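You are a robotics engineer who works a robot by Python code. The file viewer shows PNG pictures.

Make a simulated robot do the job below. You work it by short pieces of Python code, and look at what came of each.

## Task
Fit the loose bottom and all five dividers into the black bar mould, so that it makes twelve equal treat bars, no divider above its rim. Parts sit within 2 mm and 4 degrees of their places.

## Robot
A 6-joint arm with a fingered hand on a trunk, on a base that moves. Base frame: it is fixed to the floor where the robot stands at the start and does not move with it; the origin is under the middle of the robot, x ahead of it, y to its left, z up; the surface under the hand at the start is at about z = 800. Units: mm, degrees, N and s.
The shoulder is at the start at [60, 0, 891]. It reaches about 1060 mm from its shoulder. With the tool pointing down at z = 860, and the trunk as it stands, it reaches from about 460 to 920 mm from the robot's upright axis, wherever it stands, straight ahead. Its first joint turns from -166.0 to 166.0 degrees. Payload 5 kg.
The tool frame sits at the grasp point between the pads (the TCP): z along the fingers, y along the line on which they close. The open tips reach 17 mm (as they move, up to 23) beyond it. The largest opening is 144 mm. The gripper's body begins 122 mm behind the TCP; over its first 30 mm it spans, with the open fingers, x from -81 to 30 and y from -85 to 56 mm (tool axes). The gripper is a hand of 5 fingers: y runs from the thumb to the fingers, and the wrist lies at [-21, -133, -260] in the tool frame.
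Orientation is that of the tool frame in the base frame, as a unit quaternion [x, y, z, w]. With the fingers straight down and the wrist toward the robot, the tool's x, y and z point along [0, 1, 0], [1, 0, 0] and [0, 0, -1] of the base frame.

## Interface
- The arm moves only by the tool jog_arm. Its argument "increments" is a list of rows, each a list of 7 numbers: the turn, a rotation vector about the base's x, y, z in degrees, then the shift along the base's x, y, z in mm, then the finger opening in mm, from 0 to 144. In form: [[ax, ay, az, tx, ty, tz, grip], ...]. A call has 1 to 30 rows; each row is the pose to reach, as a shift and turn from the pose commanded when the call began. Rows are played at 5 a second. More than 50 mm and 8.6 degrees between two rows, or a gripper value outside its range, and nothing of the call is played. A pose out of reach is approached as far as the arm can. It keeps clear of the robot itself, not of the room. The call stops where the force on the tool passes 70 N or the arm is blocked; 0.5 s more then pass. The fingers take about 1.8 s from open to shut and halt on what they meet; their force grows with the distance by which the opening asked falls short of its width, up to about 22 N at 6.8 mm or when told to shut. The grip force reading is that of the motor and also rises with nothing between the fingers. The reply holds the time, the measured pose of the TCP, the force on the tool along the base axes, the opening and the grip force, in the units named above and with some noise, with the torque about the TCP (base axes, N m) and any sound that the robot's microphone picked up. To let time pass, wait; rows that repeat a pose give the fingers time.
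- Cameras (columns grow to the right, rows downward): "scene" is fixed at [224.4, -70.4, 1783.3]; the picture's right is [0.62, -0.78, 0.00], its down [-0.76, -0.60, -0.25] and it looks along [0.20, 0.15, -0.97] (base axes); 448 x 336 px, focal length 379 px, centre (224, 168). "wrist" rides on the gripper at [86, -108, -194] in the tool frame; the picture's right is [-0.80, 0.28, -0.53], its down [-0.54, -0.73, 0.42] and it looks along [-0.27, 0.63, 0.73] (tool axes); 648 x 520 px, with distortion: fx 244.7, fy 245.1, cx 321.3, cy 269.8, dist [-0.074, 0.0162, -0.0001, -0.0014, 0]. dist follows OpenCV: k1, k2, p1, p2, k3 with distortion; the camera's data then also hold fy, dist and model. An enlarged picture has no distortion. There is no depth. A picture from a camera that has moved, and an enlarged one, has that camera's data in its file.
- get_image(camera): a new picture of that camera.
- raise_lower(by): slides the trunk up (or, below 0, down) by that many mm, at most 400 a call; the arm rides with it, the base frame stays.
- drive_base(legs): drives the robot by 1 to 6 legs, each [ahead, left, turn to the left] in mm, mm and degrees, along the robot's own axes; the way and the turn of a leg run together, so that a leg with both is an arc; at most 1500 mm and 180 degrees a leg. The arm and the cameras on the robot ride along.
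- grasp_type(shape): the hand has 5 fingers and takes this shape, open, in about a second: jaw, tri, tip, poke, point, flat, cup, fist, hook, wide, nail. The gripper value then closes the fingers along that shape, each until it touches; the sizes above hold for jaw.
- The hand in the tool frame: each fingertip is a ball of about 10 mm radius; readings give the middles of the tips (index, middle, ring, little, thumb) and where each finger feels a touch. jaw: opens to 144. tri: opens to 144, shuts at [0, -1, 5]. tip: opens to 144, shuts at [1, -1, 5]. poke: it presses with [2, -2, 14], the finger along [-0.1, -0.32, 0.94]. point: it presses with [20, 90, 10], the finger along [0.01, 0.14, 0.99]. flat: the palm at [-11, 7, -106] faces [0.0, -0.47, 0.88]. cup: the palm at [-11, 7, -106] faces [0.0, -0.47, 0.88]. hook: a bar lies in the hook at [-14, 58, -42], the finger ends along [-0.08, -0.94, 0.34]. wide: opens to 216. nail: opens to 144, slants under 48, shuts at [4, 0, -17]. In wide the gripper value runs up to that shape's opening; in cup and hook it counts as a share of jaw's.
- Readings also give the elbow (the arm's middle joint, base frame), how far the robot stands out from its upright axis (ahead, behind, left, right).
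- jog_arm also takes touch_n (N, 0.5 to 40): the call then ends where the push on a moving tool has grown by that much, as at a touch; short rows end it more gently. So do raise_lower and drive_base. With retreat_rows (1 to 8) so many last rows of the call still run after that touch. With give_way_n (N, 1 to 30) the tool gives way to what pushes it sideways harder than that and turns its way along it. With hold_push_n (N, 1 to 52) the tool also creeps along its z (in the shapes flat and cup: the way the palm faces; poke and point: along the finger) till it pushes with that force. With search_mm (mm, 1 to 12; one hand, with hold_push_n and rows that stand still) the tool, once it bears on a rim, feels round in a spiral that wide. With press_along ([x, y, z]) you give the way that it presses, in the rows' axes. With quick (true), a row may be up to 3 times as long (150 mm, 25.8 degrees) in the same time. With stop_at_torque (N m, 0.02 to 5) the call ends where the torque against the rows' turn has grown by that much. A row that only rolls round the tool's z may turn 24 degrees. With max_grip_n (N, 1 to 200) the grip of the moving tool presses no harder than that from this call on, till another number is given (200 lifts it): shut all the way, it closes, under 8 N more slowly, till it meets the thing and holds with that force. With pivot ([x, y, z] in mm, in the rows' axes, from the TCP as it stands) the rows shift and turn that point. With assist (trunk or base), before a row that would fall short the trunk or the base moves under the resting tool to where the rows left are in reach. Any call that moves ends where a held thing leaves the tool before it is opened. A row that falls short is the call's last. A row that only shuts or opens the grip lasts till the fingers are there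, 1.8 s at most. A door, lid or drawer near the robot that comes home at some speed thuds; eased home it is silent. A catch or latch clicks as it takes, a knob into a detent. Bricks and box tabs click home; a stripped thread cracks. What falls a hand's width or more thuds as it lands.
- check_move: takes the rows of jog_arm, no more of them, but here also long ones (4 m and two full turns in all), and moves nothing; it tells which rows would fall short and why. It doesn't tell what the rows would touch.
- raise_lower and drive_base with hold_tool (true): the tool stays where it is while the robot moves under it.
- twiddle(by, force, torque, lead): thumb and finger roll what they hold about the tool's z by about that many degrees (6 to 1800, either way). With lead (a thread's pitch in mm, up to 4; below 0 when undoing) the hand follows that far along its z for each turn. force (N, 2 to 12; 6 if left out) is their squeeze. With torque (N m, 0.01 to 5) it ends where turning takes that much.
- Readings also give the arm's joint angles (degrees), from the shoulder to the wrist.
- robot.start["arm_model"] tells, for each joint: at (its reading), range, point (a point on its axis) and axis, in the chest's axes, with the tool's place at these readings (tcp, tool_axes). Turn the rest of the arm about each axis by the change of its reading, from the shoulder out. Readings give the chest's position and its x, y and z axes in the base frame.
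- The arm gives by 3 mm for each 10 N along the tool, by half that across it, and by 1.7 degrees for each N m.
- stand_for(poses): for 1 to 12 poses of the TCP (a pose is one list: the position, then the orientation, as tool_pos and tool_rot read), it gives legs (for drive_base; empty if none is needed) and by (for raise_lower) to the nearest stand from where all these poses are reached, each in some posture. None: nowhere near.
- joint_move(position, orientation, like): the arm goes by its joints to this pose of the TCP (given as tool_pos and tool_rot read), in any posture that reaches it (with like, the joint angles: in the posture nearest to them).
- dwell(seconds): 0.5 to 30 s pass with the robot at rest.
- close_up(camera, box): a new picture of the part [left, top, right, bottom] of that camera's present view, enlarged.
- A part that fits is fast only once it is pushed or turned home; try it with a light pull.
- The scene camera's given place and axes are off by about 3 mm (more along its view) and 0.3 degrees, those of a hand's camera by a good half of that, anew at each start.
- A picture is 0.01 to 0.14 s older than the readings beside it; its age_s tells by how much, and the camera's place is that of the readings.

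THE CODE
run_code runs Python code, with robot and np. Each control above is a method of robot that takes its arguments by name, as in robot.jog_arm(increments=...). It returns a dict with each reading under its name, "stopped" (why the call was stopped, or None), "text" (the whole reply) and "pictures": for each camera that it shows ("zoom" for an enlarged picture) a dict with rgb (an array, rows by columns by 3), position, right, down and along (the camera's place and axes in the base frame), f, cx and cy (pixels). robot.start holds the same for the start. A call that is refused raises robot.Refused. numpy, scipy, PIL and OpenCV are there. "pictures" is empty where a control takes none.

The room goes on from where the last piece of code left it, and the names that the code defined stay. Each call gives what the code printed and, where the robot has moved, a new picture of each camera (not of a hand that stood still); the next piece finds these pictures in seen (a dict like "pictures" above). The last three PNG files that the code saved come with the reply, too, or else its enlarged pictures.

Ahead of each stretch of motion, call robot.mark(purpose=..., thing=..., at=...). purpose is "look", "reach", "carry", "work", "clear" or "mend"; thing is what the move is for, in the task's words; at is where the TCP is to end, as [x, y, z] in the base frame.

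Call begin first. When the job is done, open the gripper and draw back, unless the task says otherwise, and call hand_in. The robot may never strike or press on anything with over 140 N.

Request:
begin()

```text
The code runs in /workdir/runs/start0.
clock: 0.0
tool_pos: [449.0, 297.3, 1096.8]
tool_rot: [0.708, 0.707, 0.0, 0.0]
ft_force: [0.0, 0.0, -0.4]
torque: [-0.02, -0.01, 0.01]
finger_gap: 143.6
gripper_force: 0.0
shape: jaw
fingertips: [[9.6, 80.7, 5.1], [-15.9, 82.0, 5.1], [-38.6, 83.7, -0.5], [-60.8, 79.1, -25.7], [-0.1, -82.3, 3.3]]
joint angles: [-47.1, -9.7, 0.0, 89.5, -53.4, 89.2, 22.1]
elbow: [47.4, -15.4, 1245.9]
trunk travel left (down, up): [-300.0, 290.0]
robot x, y, heading: [1.9, 2.3, 0.4]
stands out: [557.0, 319.0, 403.0, 319.0]
chest position: [1.5, 0.3, 891.5]
chest axes: [[1.0, 0.0, -0.0003], [0.0, 1.0, -0.001], [0.0003, 0.001, 1.0]]
at 0 s; pictures: scene, wrist
```

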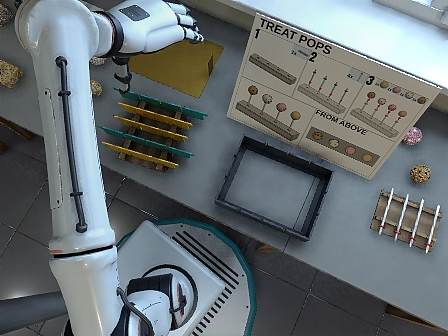

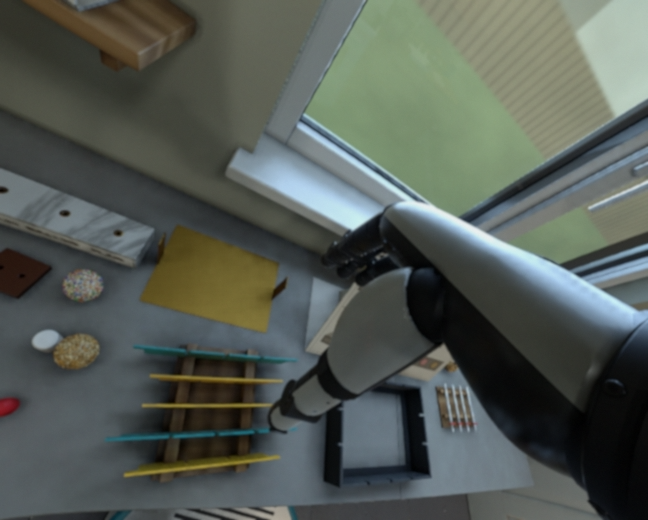

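```python
import json
from PIL import Image
print(robot.start.keys())
for k,v in robot.start.items():
    if k!='pictures': print(k, v)
for c,p in robot.start['pictures'].items():
    print(c,{k:v for k,v in p.items() if k!='rgb'})
a=robot.close_up(camera='scene',box=[200,120,350,250])
b=robot.close_up(camera='scene',box=[85,75,215,185])
c=robot.close_up(camera='scene',box=[115,15,245,115])
for r in (a,b,c):
    print(r['text']); print({k:(v if k!='rgb' else v.shape) for k,v in r['pictures']['zoom'].items()})
```

```text
dict_keys(['stopped', 'text', 'clock', 'tool_pos', 'tool_rot', 'ft_force', 'torque', 'finger_gap', 'gripper_force', 'shape', 'fingertips', 'joint angles', 'elbow', 'trunk travel left (down, up)', 'robot x, y, heading', 'stands out', 'chest position', 'chest axes', 'pictures', 'arm_model'])
stopped None
text clock: 0.0
tool_pos: [449.0, 297.3, 1096.8]
tool_rot: [0.708, 0.707, 0.0, 0.0]
ft_force: [0.0, 0.0, -0.4]
torque: [-0.02, -0.01, 0.01]
finger_gap: 143.6
gripper_force: 0.0
shape: jaw
fingertips: [[9.6, 80.7, 5.1], [-15.9, 82.0, 5.1], [-38.6, 83.7, -0.5], [-60.8, 79.1, -25.7], [-0.1, -82.3, 3.3]]
joint angles: [-47.1, -9.7, 0.0, 89.5, -53.4, 89.2, 22.1]
elbow: [47.4, -15.4, 1245.9]
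trunk travel left (down, up): [-300.0, 290.0]
robot x, y, heading: [1.9, 2.3, 0.4]
stands out: [557.0, 319.0, 403.0, 319.0]
chest position: [1.5, 0.3, 891.5]
chest axes: [[1.0, 0.0, -0.0003], [0.0, 1.0, -0.001], [0.0003, 0.001, 1.0]]
clock 0.0
tool_pos [449.0, 297.3, 1096.8]
tool_rot [0.708, 0.707, 0.0, 0.0]
ft_force [0.0, 0.0, -0.4]
torque [-0.02, -0.01, 0.01]
finger_gap 143.6
gripper_force 0.0
shape jaw
fingertips [[9.6, 80.7, 5.1], [-15.9, 82.0, 5.1], [-38.6, 83.7, -0.5], [-60.8, 79.1, -25.7], [-0.1, -82.3, 3.3]]
joint angles [-47.1, -9.7, 0.0, 89.5, -53.4, 89.2, 22.1]
elbow [47.4, -15.4, 1245.9]
trunk travel left (down, up) [-300.0, 290.0]
robot x, y, heading [1.9, 2.3, 0.4]
stands out [557.0, 319.0, 403.0, 319.0]
chest position [1.5, 0.3, 891.5]
chest axes [[1.0, 0.0, -0.0003], [0.0, 1.0, -0.001], [0.0003, 0.001, 1.0]]
arm_model {'at': [-47.13, -9.71, 0.0, 89.48, -53.41, 89.17, 22.11], 'range': [[-164.0, 164.0], [-84.0, 118.0], [0.0, 0.0], [2.0, 147.0], [-164.0, 164.0], [-164.0, 164.0], [-172.0, 172.0]], 'point': [[59.8, -0.7, -171.4], [59.7, -0.9, 0.3], [47.5, -14.1, 104.8], [45.3, -16.7, 355.5], [128.4, 72.8, 417.5], [315.2, 274.0, 467.3], [357.3, 274.1, 411.4]], 'axis': [[0.0003, 0.001, -1.0], [-0.733, 0.6803, 0.0005], [0.0, 0.0, 0.0], [-0.733, 0.6803, 0.0005], [0.6694, 0.7211, 0.1786], [0.0407, 0.803, -0.5946], [0.6019, 0.001, -0.7986]], 'slides': [False, False, False, False, False, False, False], 'tcp': [448.5, 295.6, 207.1], 'tool_axes': [[-0.0001, 1.0, 0.0012], [1.0, 0.0001, 0.0001], [0.0001, 0.0012, -1.0]]}
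scene {'position': array([ 224.4,  -70.4, 1783.3]), 'right': array([ 0.62  , -0.7846,  0.    ]), 'down': array([-0.7597, -0.6004, -0.2499]), 'along': array([ 0.1961,  0.155 , -0.9683]), 'f': 379.1, 'cx': 224.0, 'cy': 168.0, 'age_s': 0.07}
wrist {'position': array([ 341.6,  382.7, 1291.9]), 'right': array([ 0.2845, -0.796 ,  0.5342]), 'down': array([-0.7255, -0.543 , -0.4227]), 'along': array([ 0.6266, -0.2672, -0.732 ]), 'f': 244.7, 'cx': 321.3, 'cy': 269.8, 'fy': 245.1, 'dist': array([-0.074 ,  0.0162, -0.0001, -0.0014,  0.    ]), 'model': 'radial', 'age_s': 0.04}
2.58 times; it has an f, cx and cy of its own
{'position': array([ 224.4,  -70.4, 1783.3]), 'right': array([ 0.62  , -0.7846,  0.    ]), 'down': array([-0.7597, -0.6004, -0.2499]), 'along': array([ 0.1961,  0.155 , -0.9683]), 'f': 979.8, 'cx': 92.2, 'cy': 124.1, 'age_s': 0.07, 'rgb': (336, 448, 3)}
3.05 times; it has an f, cx and cy of its own
{'position': array([ 224.4,  -70.4, 1783.3]), 'right': array([ 0.62  , -0.7846,  0.    ]), 'down': array([-0.7597, -0.6004, -0.2499]), 'along': array([ 0.1961,  0.155 , -0.9683]), 'f': 1157.9, 'cx': 450.0, 'cy': 284.1, 'age_s': 0.07, 'rgb': (336, 448, 3)}
3.36 times; it has an f, cx and cy of its own
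{'position': array([ 224.4,  -70.4, 1783.3]), 'right': array([ 0.62  , -0.7846,  0.    ]), 'down': array([-0.7597, -0.6004, -0.2499]), 'along': array([ 0.1961,  0.155 , -0.9683]), 'f': 1273.7, 'cx': 371.8, 'cy': 514.1, 'age_s': 0.07, 'rgb': (336, 448, 3)}
at 0 s; pictures: 002_zoom.png, 003_zoom.png, 004_zoom.png
```

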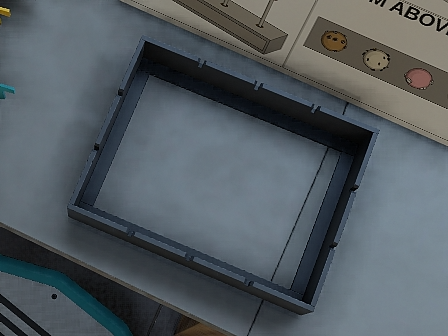

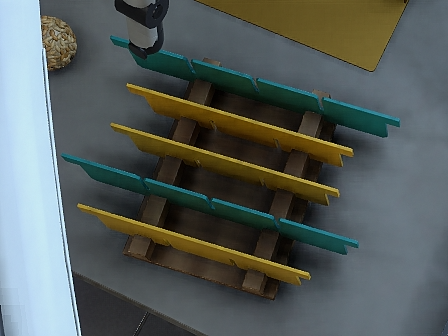

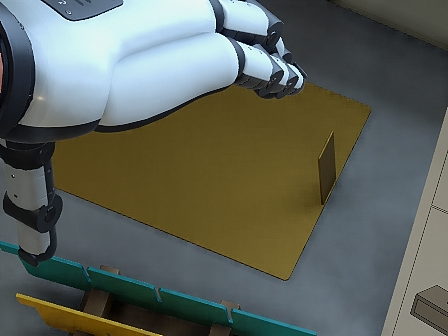

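```python
import cv2, numpy as np
from scipy.spatial.transform import Rotation as Rot
np.set_printoptions(precision=2,suppress=True,linewidth=160)
def camR(p): return np.array([p['right'],p['down'],p['along']],float)
def proj(p,X):
    X=np.atleast_2d(np.array(X,float)); c=(X-p['position'])@camR(p).T
    x=c[:,0]/c[:,2]; y=c[:,1]/c[:,2]
    if 'dist' in p and p.get('dist') is not None:
        k1,k2,p1,p2,k3=p['dist']; r2=x*x+y*y; k=1+k1*r2+k2*r2*r2+k3*r2**3
        x,y=x*k+2*p1*x*y+p2*(r2+2*x*x), y*k+p1*(r2+2*y*y)+2*p2*x*y
    return np.c_[p['f']*x+p['cx'],p.get('fy',p['f'])*y+p['cy']]
def ray(p,uv):
    uv=np.atleast_2d(np.array(uv,float))
    if 'dist' in p and p.get('dist') is not None:
        K=np.array([[p['f'],0,p['cx']],[0,p.get('fy',p['f']),p['cy']],[0,0,1]])
        n=cv2.undistortPoints(uv.reshape(-1,1,2),K,np.array(p['dist'],float)).reshape(-1,2)
    else:
        n=np.c_[(uv[:,0]-p['cx'])/p['f'],(uv[:,1]-p['cy'])/p.get('fy',p['f'])]
    d=np.c_[n,np.ones(len(n))]@camR(p)
    return d/np.linalg.norm(d,axis=1,keepdims=True)
def unproj(p,uv,z):
    d=ray(p,uv); t=(z-p['position'][2])/d[:,2]
    return p['position']+d*t[:,None]
def mosaic(cam,box,scale=6):
    # virtual picture of scene-camera box at the given scale
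    base=robot.get_image(camera=cam)['pictures'][cam]
    H,W=base['rgb'].shape[:2]
    l,t,r,b=box
    out=dict(position=base['position'],right=base['right'],down=base['down'],along=base['along'],f=base['f']*scale,cx=(base['cx']-l)*scale,cy=(base['cy']-t)*scale)
    w,h=int((r-l)*scale),int((b-t)*scale)
    acc=np.zeros((h,w,3)); wt=np.zeros((h,w))
    tw,th=W/scale,H/scale
    nx=max(1,int(np.ceil((r-l-4)/(tw-4)))); ny=max(1,int(np.ceil((b-t-4)/(th-4))))
    xs=np.linspace(l,r-tw,nx) if nx>1 else [(l+r-tw)/2]
    ys=np.linspace(t,b-th,ny) if ny>1 else [(t+b-th)/2]
    Ko=np.array([[out['f'],0,out['cx']],[0,out['f'],out['cy']],[0,0,1]])
    for y in ys:
        for x in xs:
            z=robot.close_up(camera=cam,box=[max(0,x),max(0,y),min(W,x+tw),min(H,y+th)])['pictures']['zoom']
            Kz=np.array([[z['f'],0,z['cx']],[0,z.get('fy',z['f']),z['cy']],[0,0,1]])
            Hm=Ko@camR(out)@np.linalg.inv(camR(z))@np.linalg.inv(Kz)
            im=cv2.warpPerspective(z['rgb'].astype(np.float32),Hm,(w,h),flags=cv2.INTER_LINEAR)
            m=np.ones(z['rgb'].shape[:2],np.float32); m[:1]=0;m[-1:]=0;m[:,:1]=0;m[:,-1:]=0
            m=cv2.warpPerspective(m,Hm,(w,h),flags=cv2.INTER_NEAREST)
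            acc+=im*m[...,None]; wt+=m
    out['rgb']=(acc/np.maximum(wt,1e-6)[...,None]).clip(0,255).astype(np.uint8)
    return out
def save(im,name,gamma=1.0,scale=1):
    if isinstance(im,dict): im=im['rgb']
    if gamma!=1: im=(255*(im/255.)**gamma).astype(np.uint8)
    if scale!=1: im=cv2.resize(im,None,fx=scale,fy=scale,interpolation=cv2.INTER_CUBIC)
    Image.fromarray(im).save(name)
S_mould=mosaic('scene',[205,125,345,250])
S_rack=mosaic('scene',[90,78,215,182])
S_bot=mosaic('scene',[118,20,235,110])
save(S_mould,'mould.png',0.6,1.5); save(S_rack,'rack.png',0.7,1.5); save(S_bot,'bot.png',0.7,1.5)
```

```text
at 0 s; pictures: mould.png, rack.png, bot.png
```

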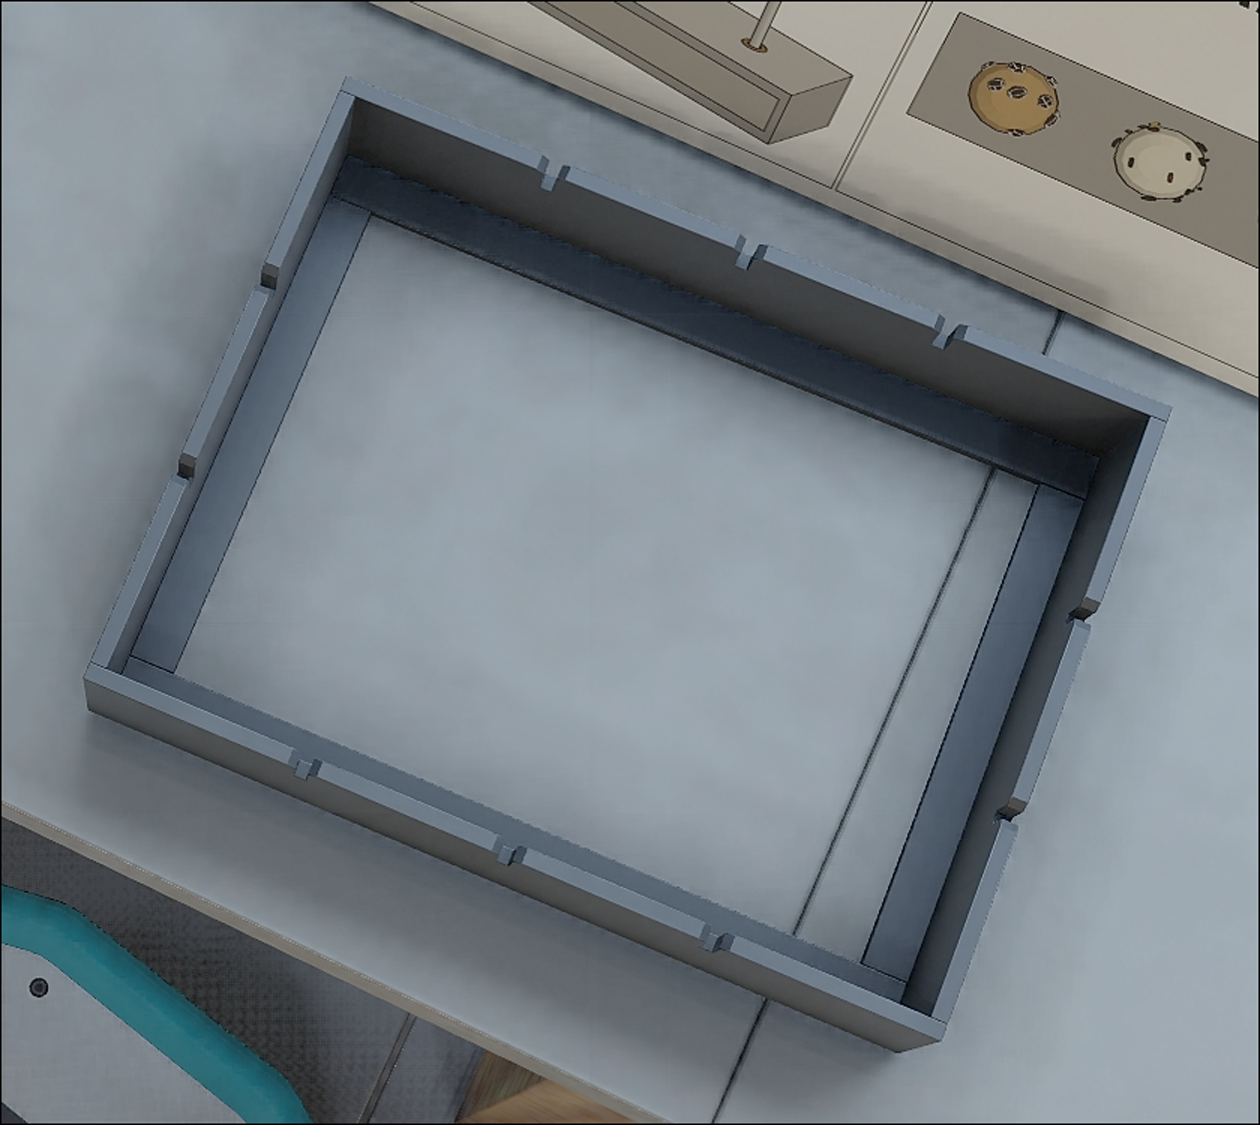

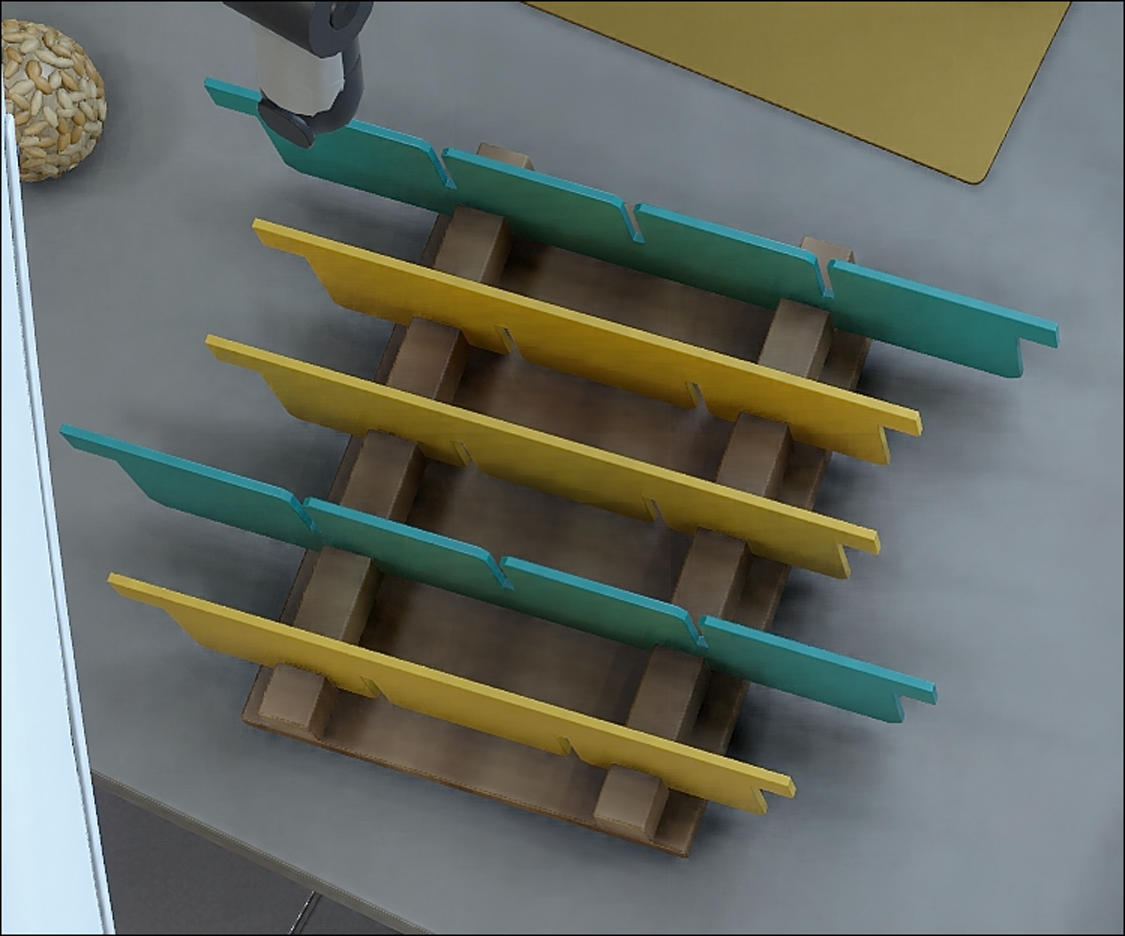

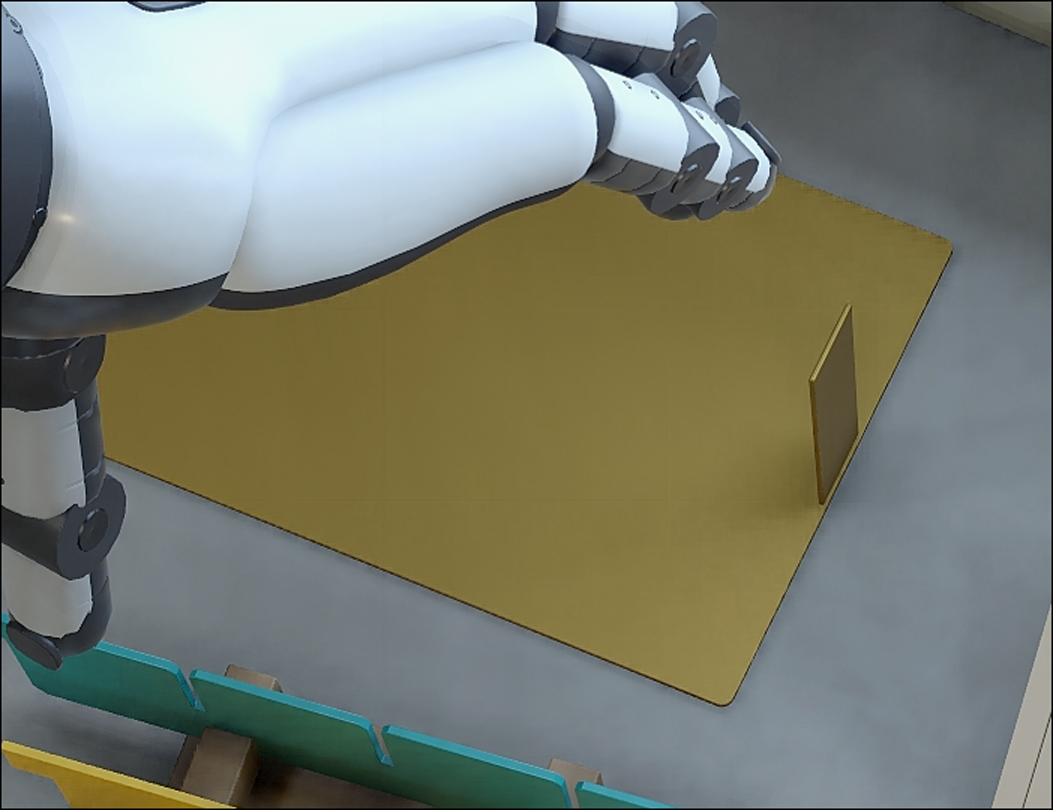

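```python
def zoom(cam,box):
    return robot.close_up(camera=cam,box=[float(v) for v in box])['pictures']['zoom']
W0_bot=zoom('wrist',[130,205,305,345])
W0_rack=zoom('wrist',[100,330,305,495])
W0_mould=zoom('wrist',[315,375,445,495])
for z in (W0_bot,W0_rack,W0_mould): print({k:(v if k!='rgb' else v.shape) for k,v in z.items()})
save(W0_bot,'a.png',0.7,2); save(W0_rack,'b.png',0.7,2); save(W0_mould,'c.png',0.6,2)
```

```text
{'position': array([ 341.6,  382.7, 1291.9]), 'right': array([ 0.28, -0.8 ,  0.53]), 'down': array([-0.73, -0.54, -0.42]), 'along': array([ 0.63, -0.27, -0.73]), 'f': 862.8, 'cx': 705.2, 'cy': 240.4, 'age_s': 0.04, 'rgb': (520, 648, 3)}
{'position': array([ 341.6,  382.7, 1291.9]), 'right': array([ 0.28, -0.8 ,  0.53]), 'down': array([-0.73, -0.54, -0.42]), 'along': array([ 0.63, -0.27, -0.73]), 'f': 690.9, 'cx': 685.5, 'cy': -170.7, 'age_s': 0.04, 'rgb': (520, 648, 3)}
{'position': array([ 341.6,  382.7, 1291.9]), 'right': array([ 0.28, -0.8 ,  0.53]), 'down': array([-0.73, -0.54, -0.42]), 'along': array([ 0.63, -0.27, -0.73]), 'f': 940.8, 'cx': 79.5, 'cy': -409.4, 'age_s': 0.04, 'rgb': (520, 648, 3)}
at 0 s; pictures: a.png, b.png, c.png
```

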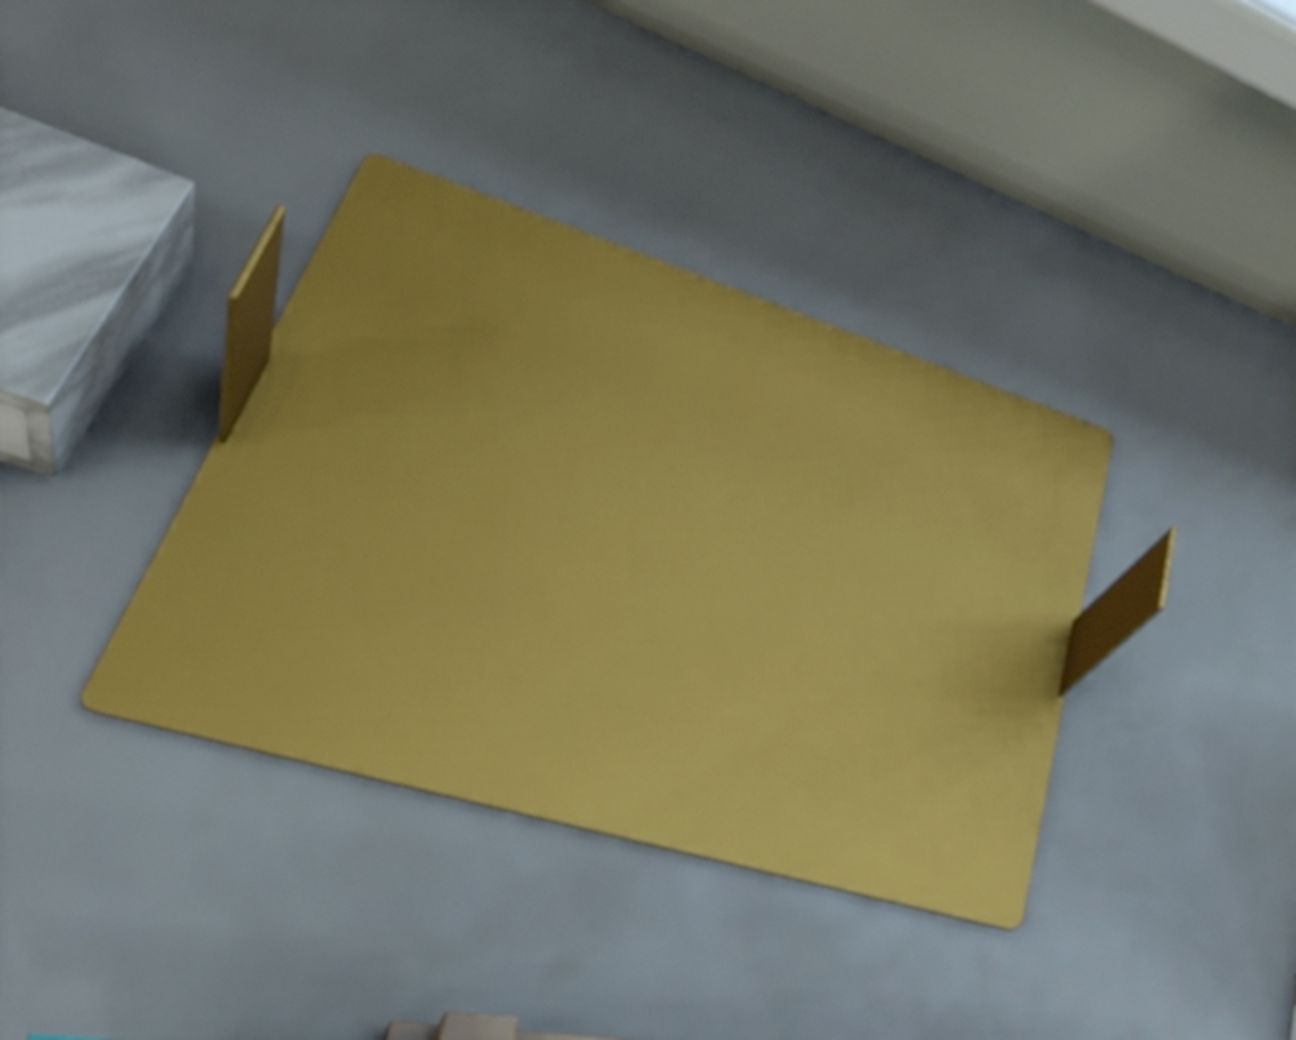

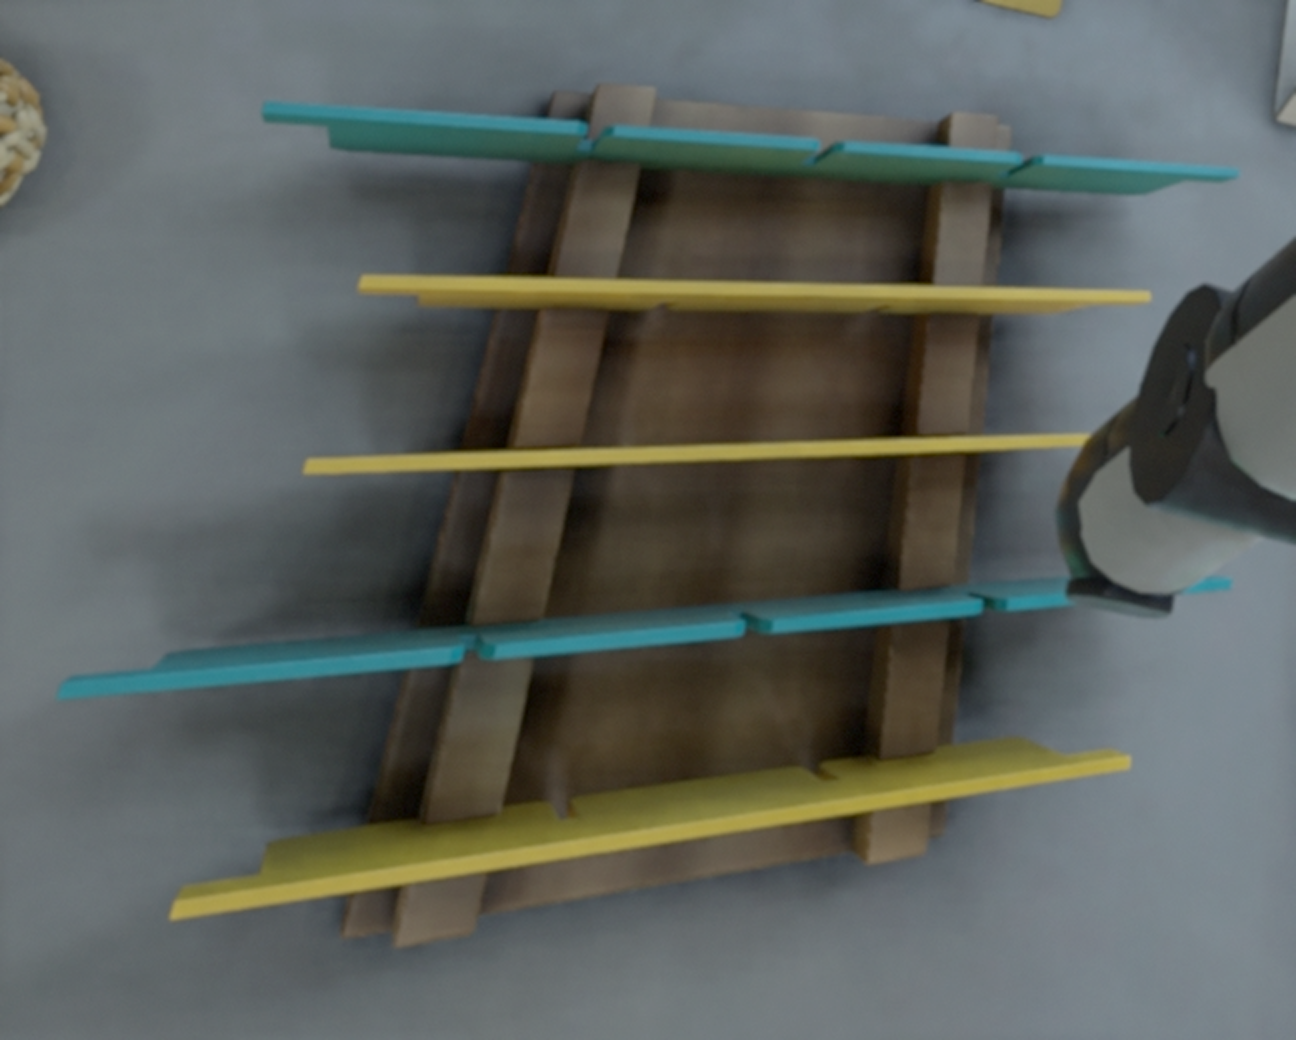

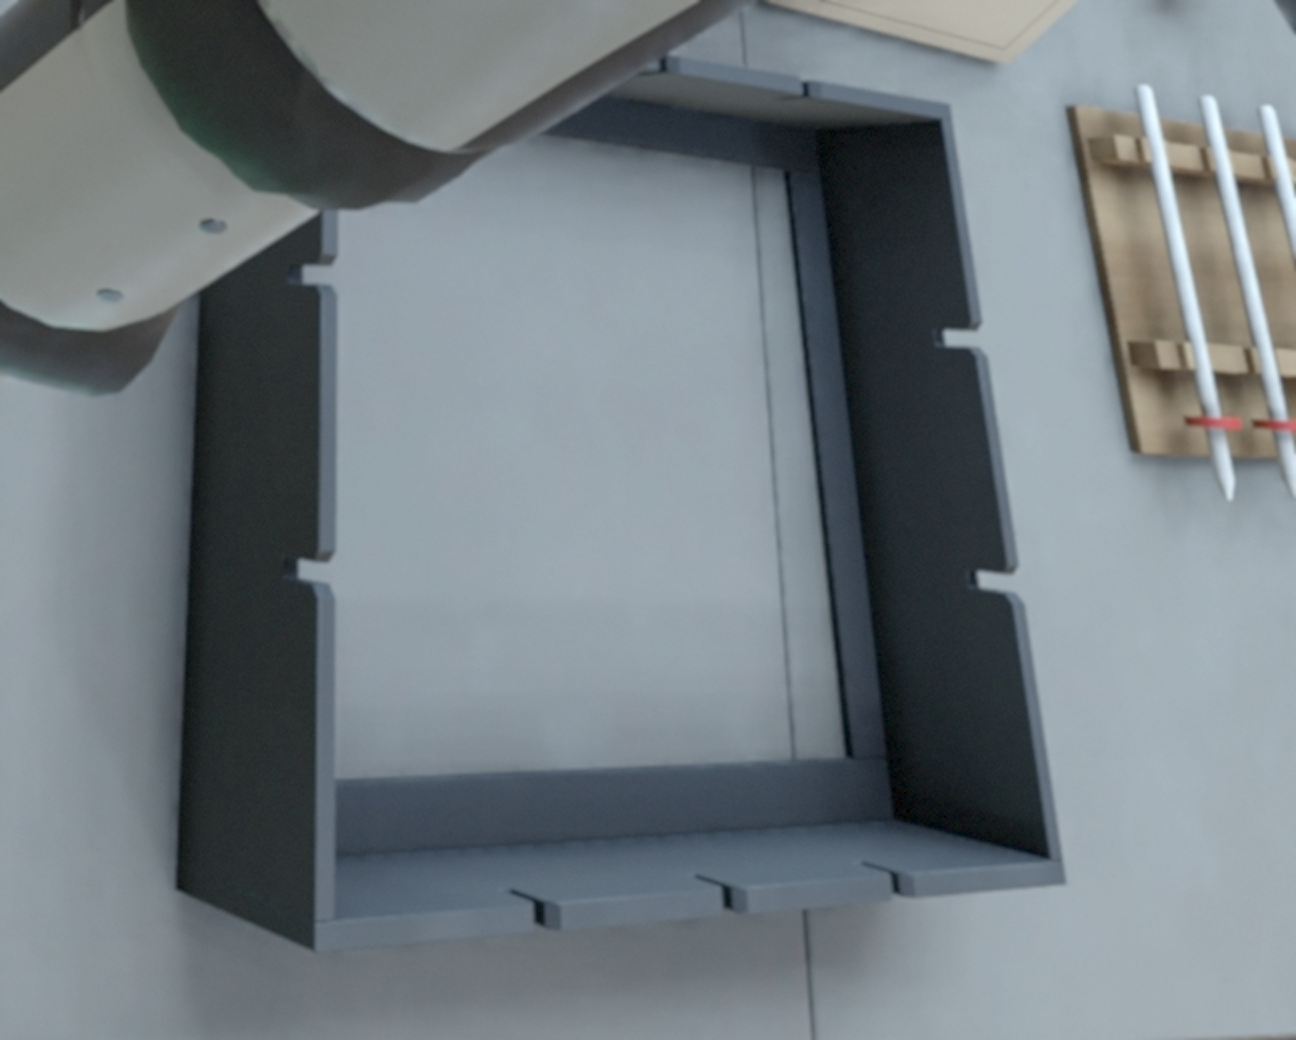

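```python
def tri(obs):
    A=np.zeros((3,3));b=np.zeros(3);L=[]
    for p,uv in obs:
        d=ray(p,uv)[0];M=np.eye(3)-np.outer(d,d);A+=M;b+=M@p['position'];L.append((M,p['position']))
    X=np.linalg.solve(A,b)
    return X,[float(np.linalg.norm(M@(X-o))) for M,o in L]
s=lambda uv:(np.array(uv)+.5)/1.5-.5
w=lambda uv:(np.array(uv)+.5)/2-.5
pairs={
'm_nl':(S_mould,(84,678),W0_mould,(314,951)),
'm_nr':(S_mould,(942,1040),W0_mould,(1067,883)),
'm_fr':(S_mould,(1172,408),W0_mould,(949,104)),
'm_nl_bot':(S_mould,(88,710),W0_mould,(177,888)),
'm_ledge_nr':(S_mould,(862,963),W0_mould,(851,757)),
'm_ledge_fr':(S_mould,(1039,484),W0_mould,(789,171)),
'tabR_tf':(S_bot,(850,304),W0_bot,(1173,527)),
'tabR_tn':(S_bot,(812,380),W0_bot,(1162,609)),
'tabR_bn':(S_bot,(822,504),W0_bot,(1061,695)),
'b_fr':(S_bot,(955,243),W0_bot,(1115,431)),
'b_nr':(S_bot,(730,710),W0_bot,(1021,931)),
'T1_L':(S_rack,(207,81),W0_rack,(265,109)),
'T1_R':(S_rack,(1057,328),W0_rack,(1237,174)),
'Y1_L':(S_rack,(254,223),W0_rack,(360,284)),
'Y1_R':(S_rack,(918,415),W0_rack,(1150,297)),
'Y2_L':(S_rack,(207,339),W0_rack,(305,467)),
'T2_L':(S_rack,(62,428),W0_rack,(60,691)),
'T2_R':(S_rack,(935,688),W0_rack,(1231,584)),
'Y3_L':(S_rack,(109,577),W0_rack,(172,910)),
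'Y3_R':(S_rack,(793,783),W0_rack,(1130,763)),
}
P={}
for k,(a,ua,b,ub) in pairs.items():
    X,e=tri([(a,s(ua)),(b,w(ub))]);P[k]=X;print(k,X,np.round(e,2))
for a,b in [('m_nl','m_nr'),('m_nr','m_fr'),('T1_L','T1_R'),('T2_L','T2_R'),('Y1_L','Y1_R'),('Y3_L','Y3_R'),('tabR_tf','tabR_tn'),('b_fr','b_nr')]:
    d=P[b]-P[a];print(a,b,np.linalg.norm(d),np.degrees(np.arctan2(d[1],d[0])))
```

```text
m_nl [330.52  45.66 858.49] [1.83 1.83]
m_nr [ 397.07 -195.08  858.79] [0.93 0.93]
m_fr [ 580.29 -145.78  856.42] [0.86 0.86]
m_nl_bot [330.53  45.64 804.47] [1.55 1.55]
m_ledge_nr [ 410.39 -172.07  805.64] [1.13 1.13]
m_ledge_fr [ 556.66 -132.27  804.52] [1.09 1.09]
tabR_tf [635.73 295.14 873.16] [2.49 2.49]
tabR_tn [608.26 287.59 875.01] [2.47 2.47]
tabR_bn [608.33 287.61 799.66] [2.31 2.31]
b_fr [709.45 313.17 796.83] [2.02 2.02]
b_nr [534.98 265.86 799.97] [2.52 2.52]
T1_L [398.83 446.12 863.01] [3.51 3.51]
T1_R [496.12 201.43 856.93] [2.58 2.58]
Y1_L [374.2  404.86 863.11] [3.22 3.22]
Y1_R [449.6  215.6  858.97] [2.74 2.74]
Y2_L [339.17 391.   863.84] [2.97 2.97]
T2_L [293.41 404.3  866.14] [2.73 2.73]
T2_R [389.46 159.84 859.29] [2.53 2.53]
Y3_L [269.07 363.4  865.49] [2.52 2.52]
Y3_R [343.19 173.49 860.02] [2.65 2.65]
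m_nl m_nr 249.76294442804192 -74.54885129182826
m_nr m_fr 189.75744781452534 15.057225400154813
T1_L T1_R 263.39264775325324 -68.31745043825326
T2_L T2_R 262.7362100741888 -68.54914846555539
Y1_L Y1_R 203.76930042073897 -68.27627584308381
Y3_L Y3_R 203.93441106350704 -68.68137766488394
tabR_tf tabR_tn 28.545871349092494 -164.62744790043456
b_fr b_nr 180.79928816606562 -164.82731357300685
at 0 s; pictures: none, as the robot has not moved
```

```python
np.set_printoptions(precision=4,suppress=True,linewidth=160)
for i in range(4):
    r=robot.get_image(camera='wrist'); p=r['pictures']['wrist']
    print(r['text'][:300]); print(p['position'],p['right'],p['along'])
print([m for m in dir(robot) if not m.startswith('_')])
np.set_printoptions(precision=2,suppress=True,linewidth=160)
S_all=mosaic('scene',[0,0,448,336],3)
save(S_all,'all.png',0.7)
save(p,'w.png',0.7,2)
```

```text
taken
[ 341.6  382.7 1291.9] [ 0.2845 -0.796   0.5342] [ 0.6266 -0.2672 -0.732 ]
taken
[ 341.6  382.7 1291.9] [ 0.2845 -0.796   0.5342] [ 0.6266 -0.2672 -0.732 ]
taken
[ 341.6  382.7 1291.9] [ 0.2845 -0.796   0.5342] [ 0.6266 -0.2672 -0.732 ]
taken
[ 341.6  382.7 1291.9] [ 0.2845 -0.796   0.5342] [ 0.6266 -0.2672 -0.732 ]
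['Refused', 'start']
at 0 s; pictures: all.png, w.png
```

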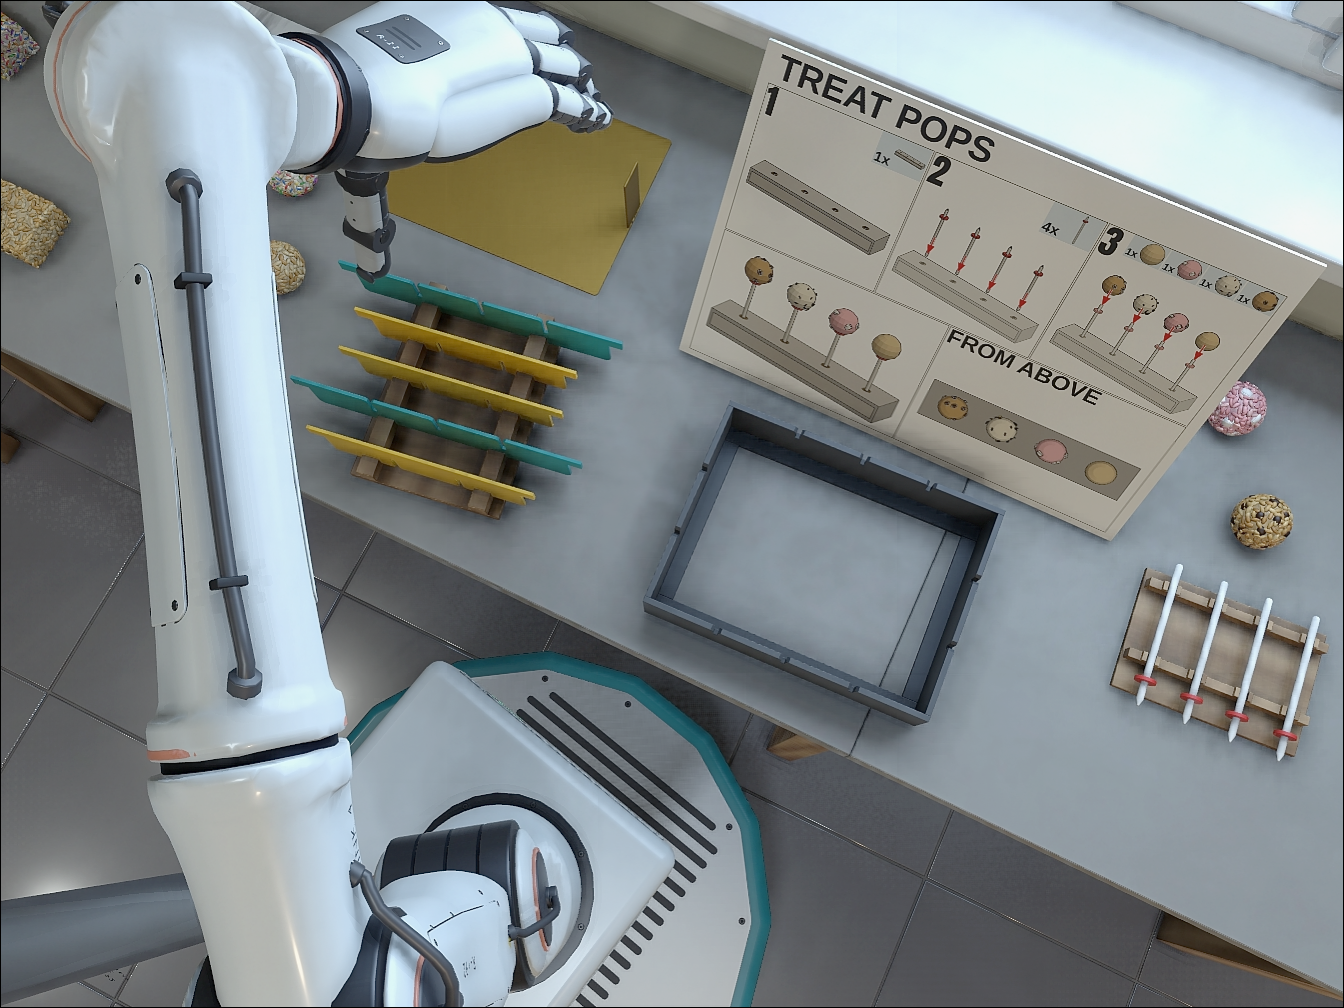

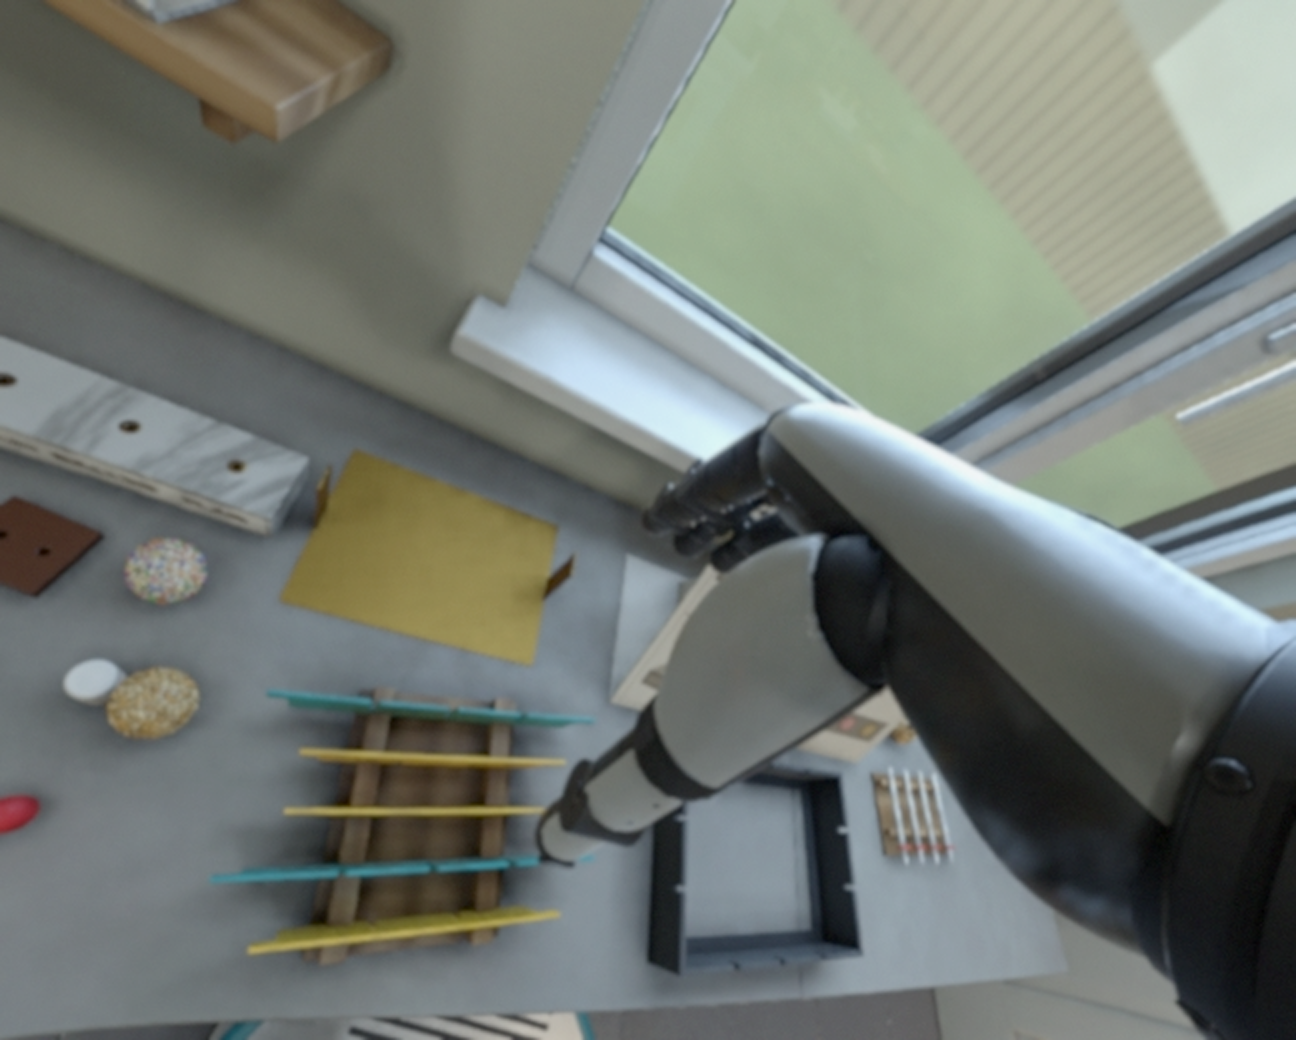

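```python
def crop(p,box,k=3,gamma=0.7):
    l,t,r,b=box; im=p['rgb'][t:b,l:r]
    im=(255*(im/255.)**gamma).astype(np.uint8)
    return cv2.resize(im,None,fx=k,fy=k,interpolation=cv2.INTER_CUBIC)
a=crop(S_rack,(480,130,730,330),5); save(a,'a.png')
a=crop(S_rack,(420,380,660,580),5); save(a,'b.png')
a=crop(S_rack,(30,200,330,480),4); save(a,'c.png')
card=unproj(S_all,[(681,349),(1110,539)],802); print(card)
print(unproj(S_all,[(300,492),(1340,1000),(660,0),(1340,338)],802))
```

```text
[[ 544.28  171.83  802.  ]
 [ 638.14 -236.95  802.  ]]
[[ 225.74  354.34  802.  ]
 [ 432.94 -587.51  802.  ]
 [ 826.56  420.9   802.  ]
 [ 931.18 -300.19  802.  ]]
at 0 s; pictures: a.png, b.png, c.png
```

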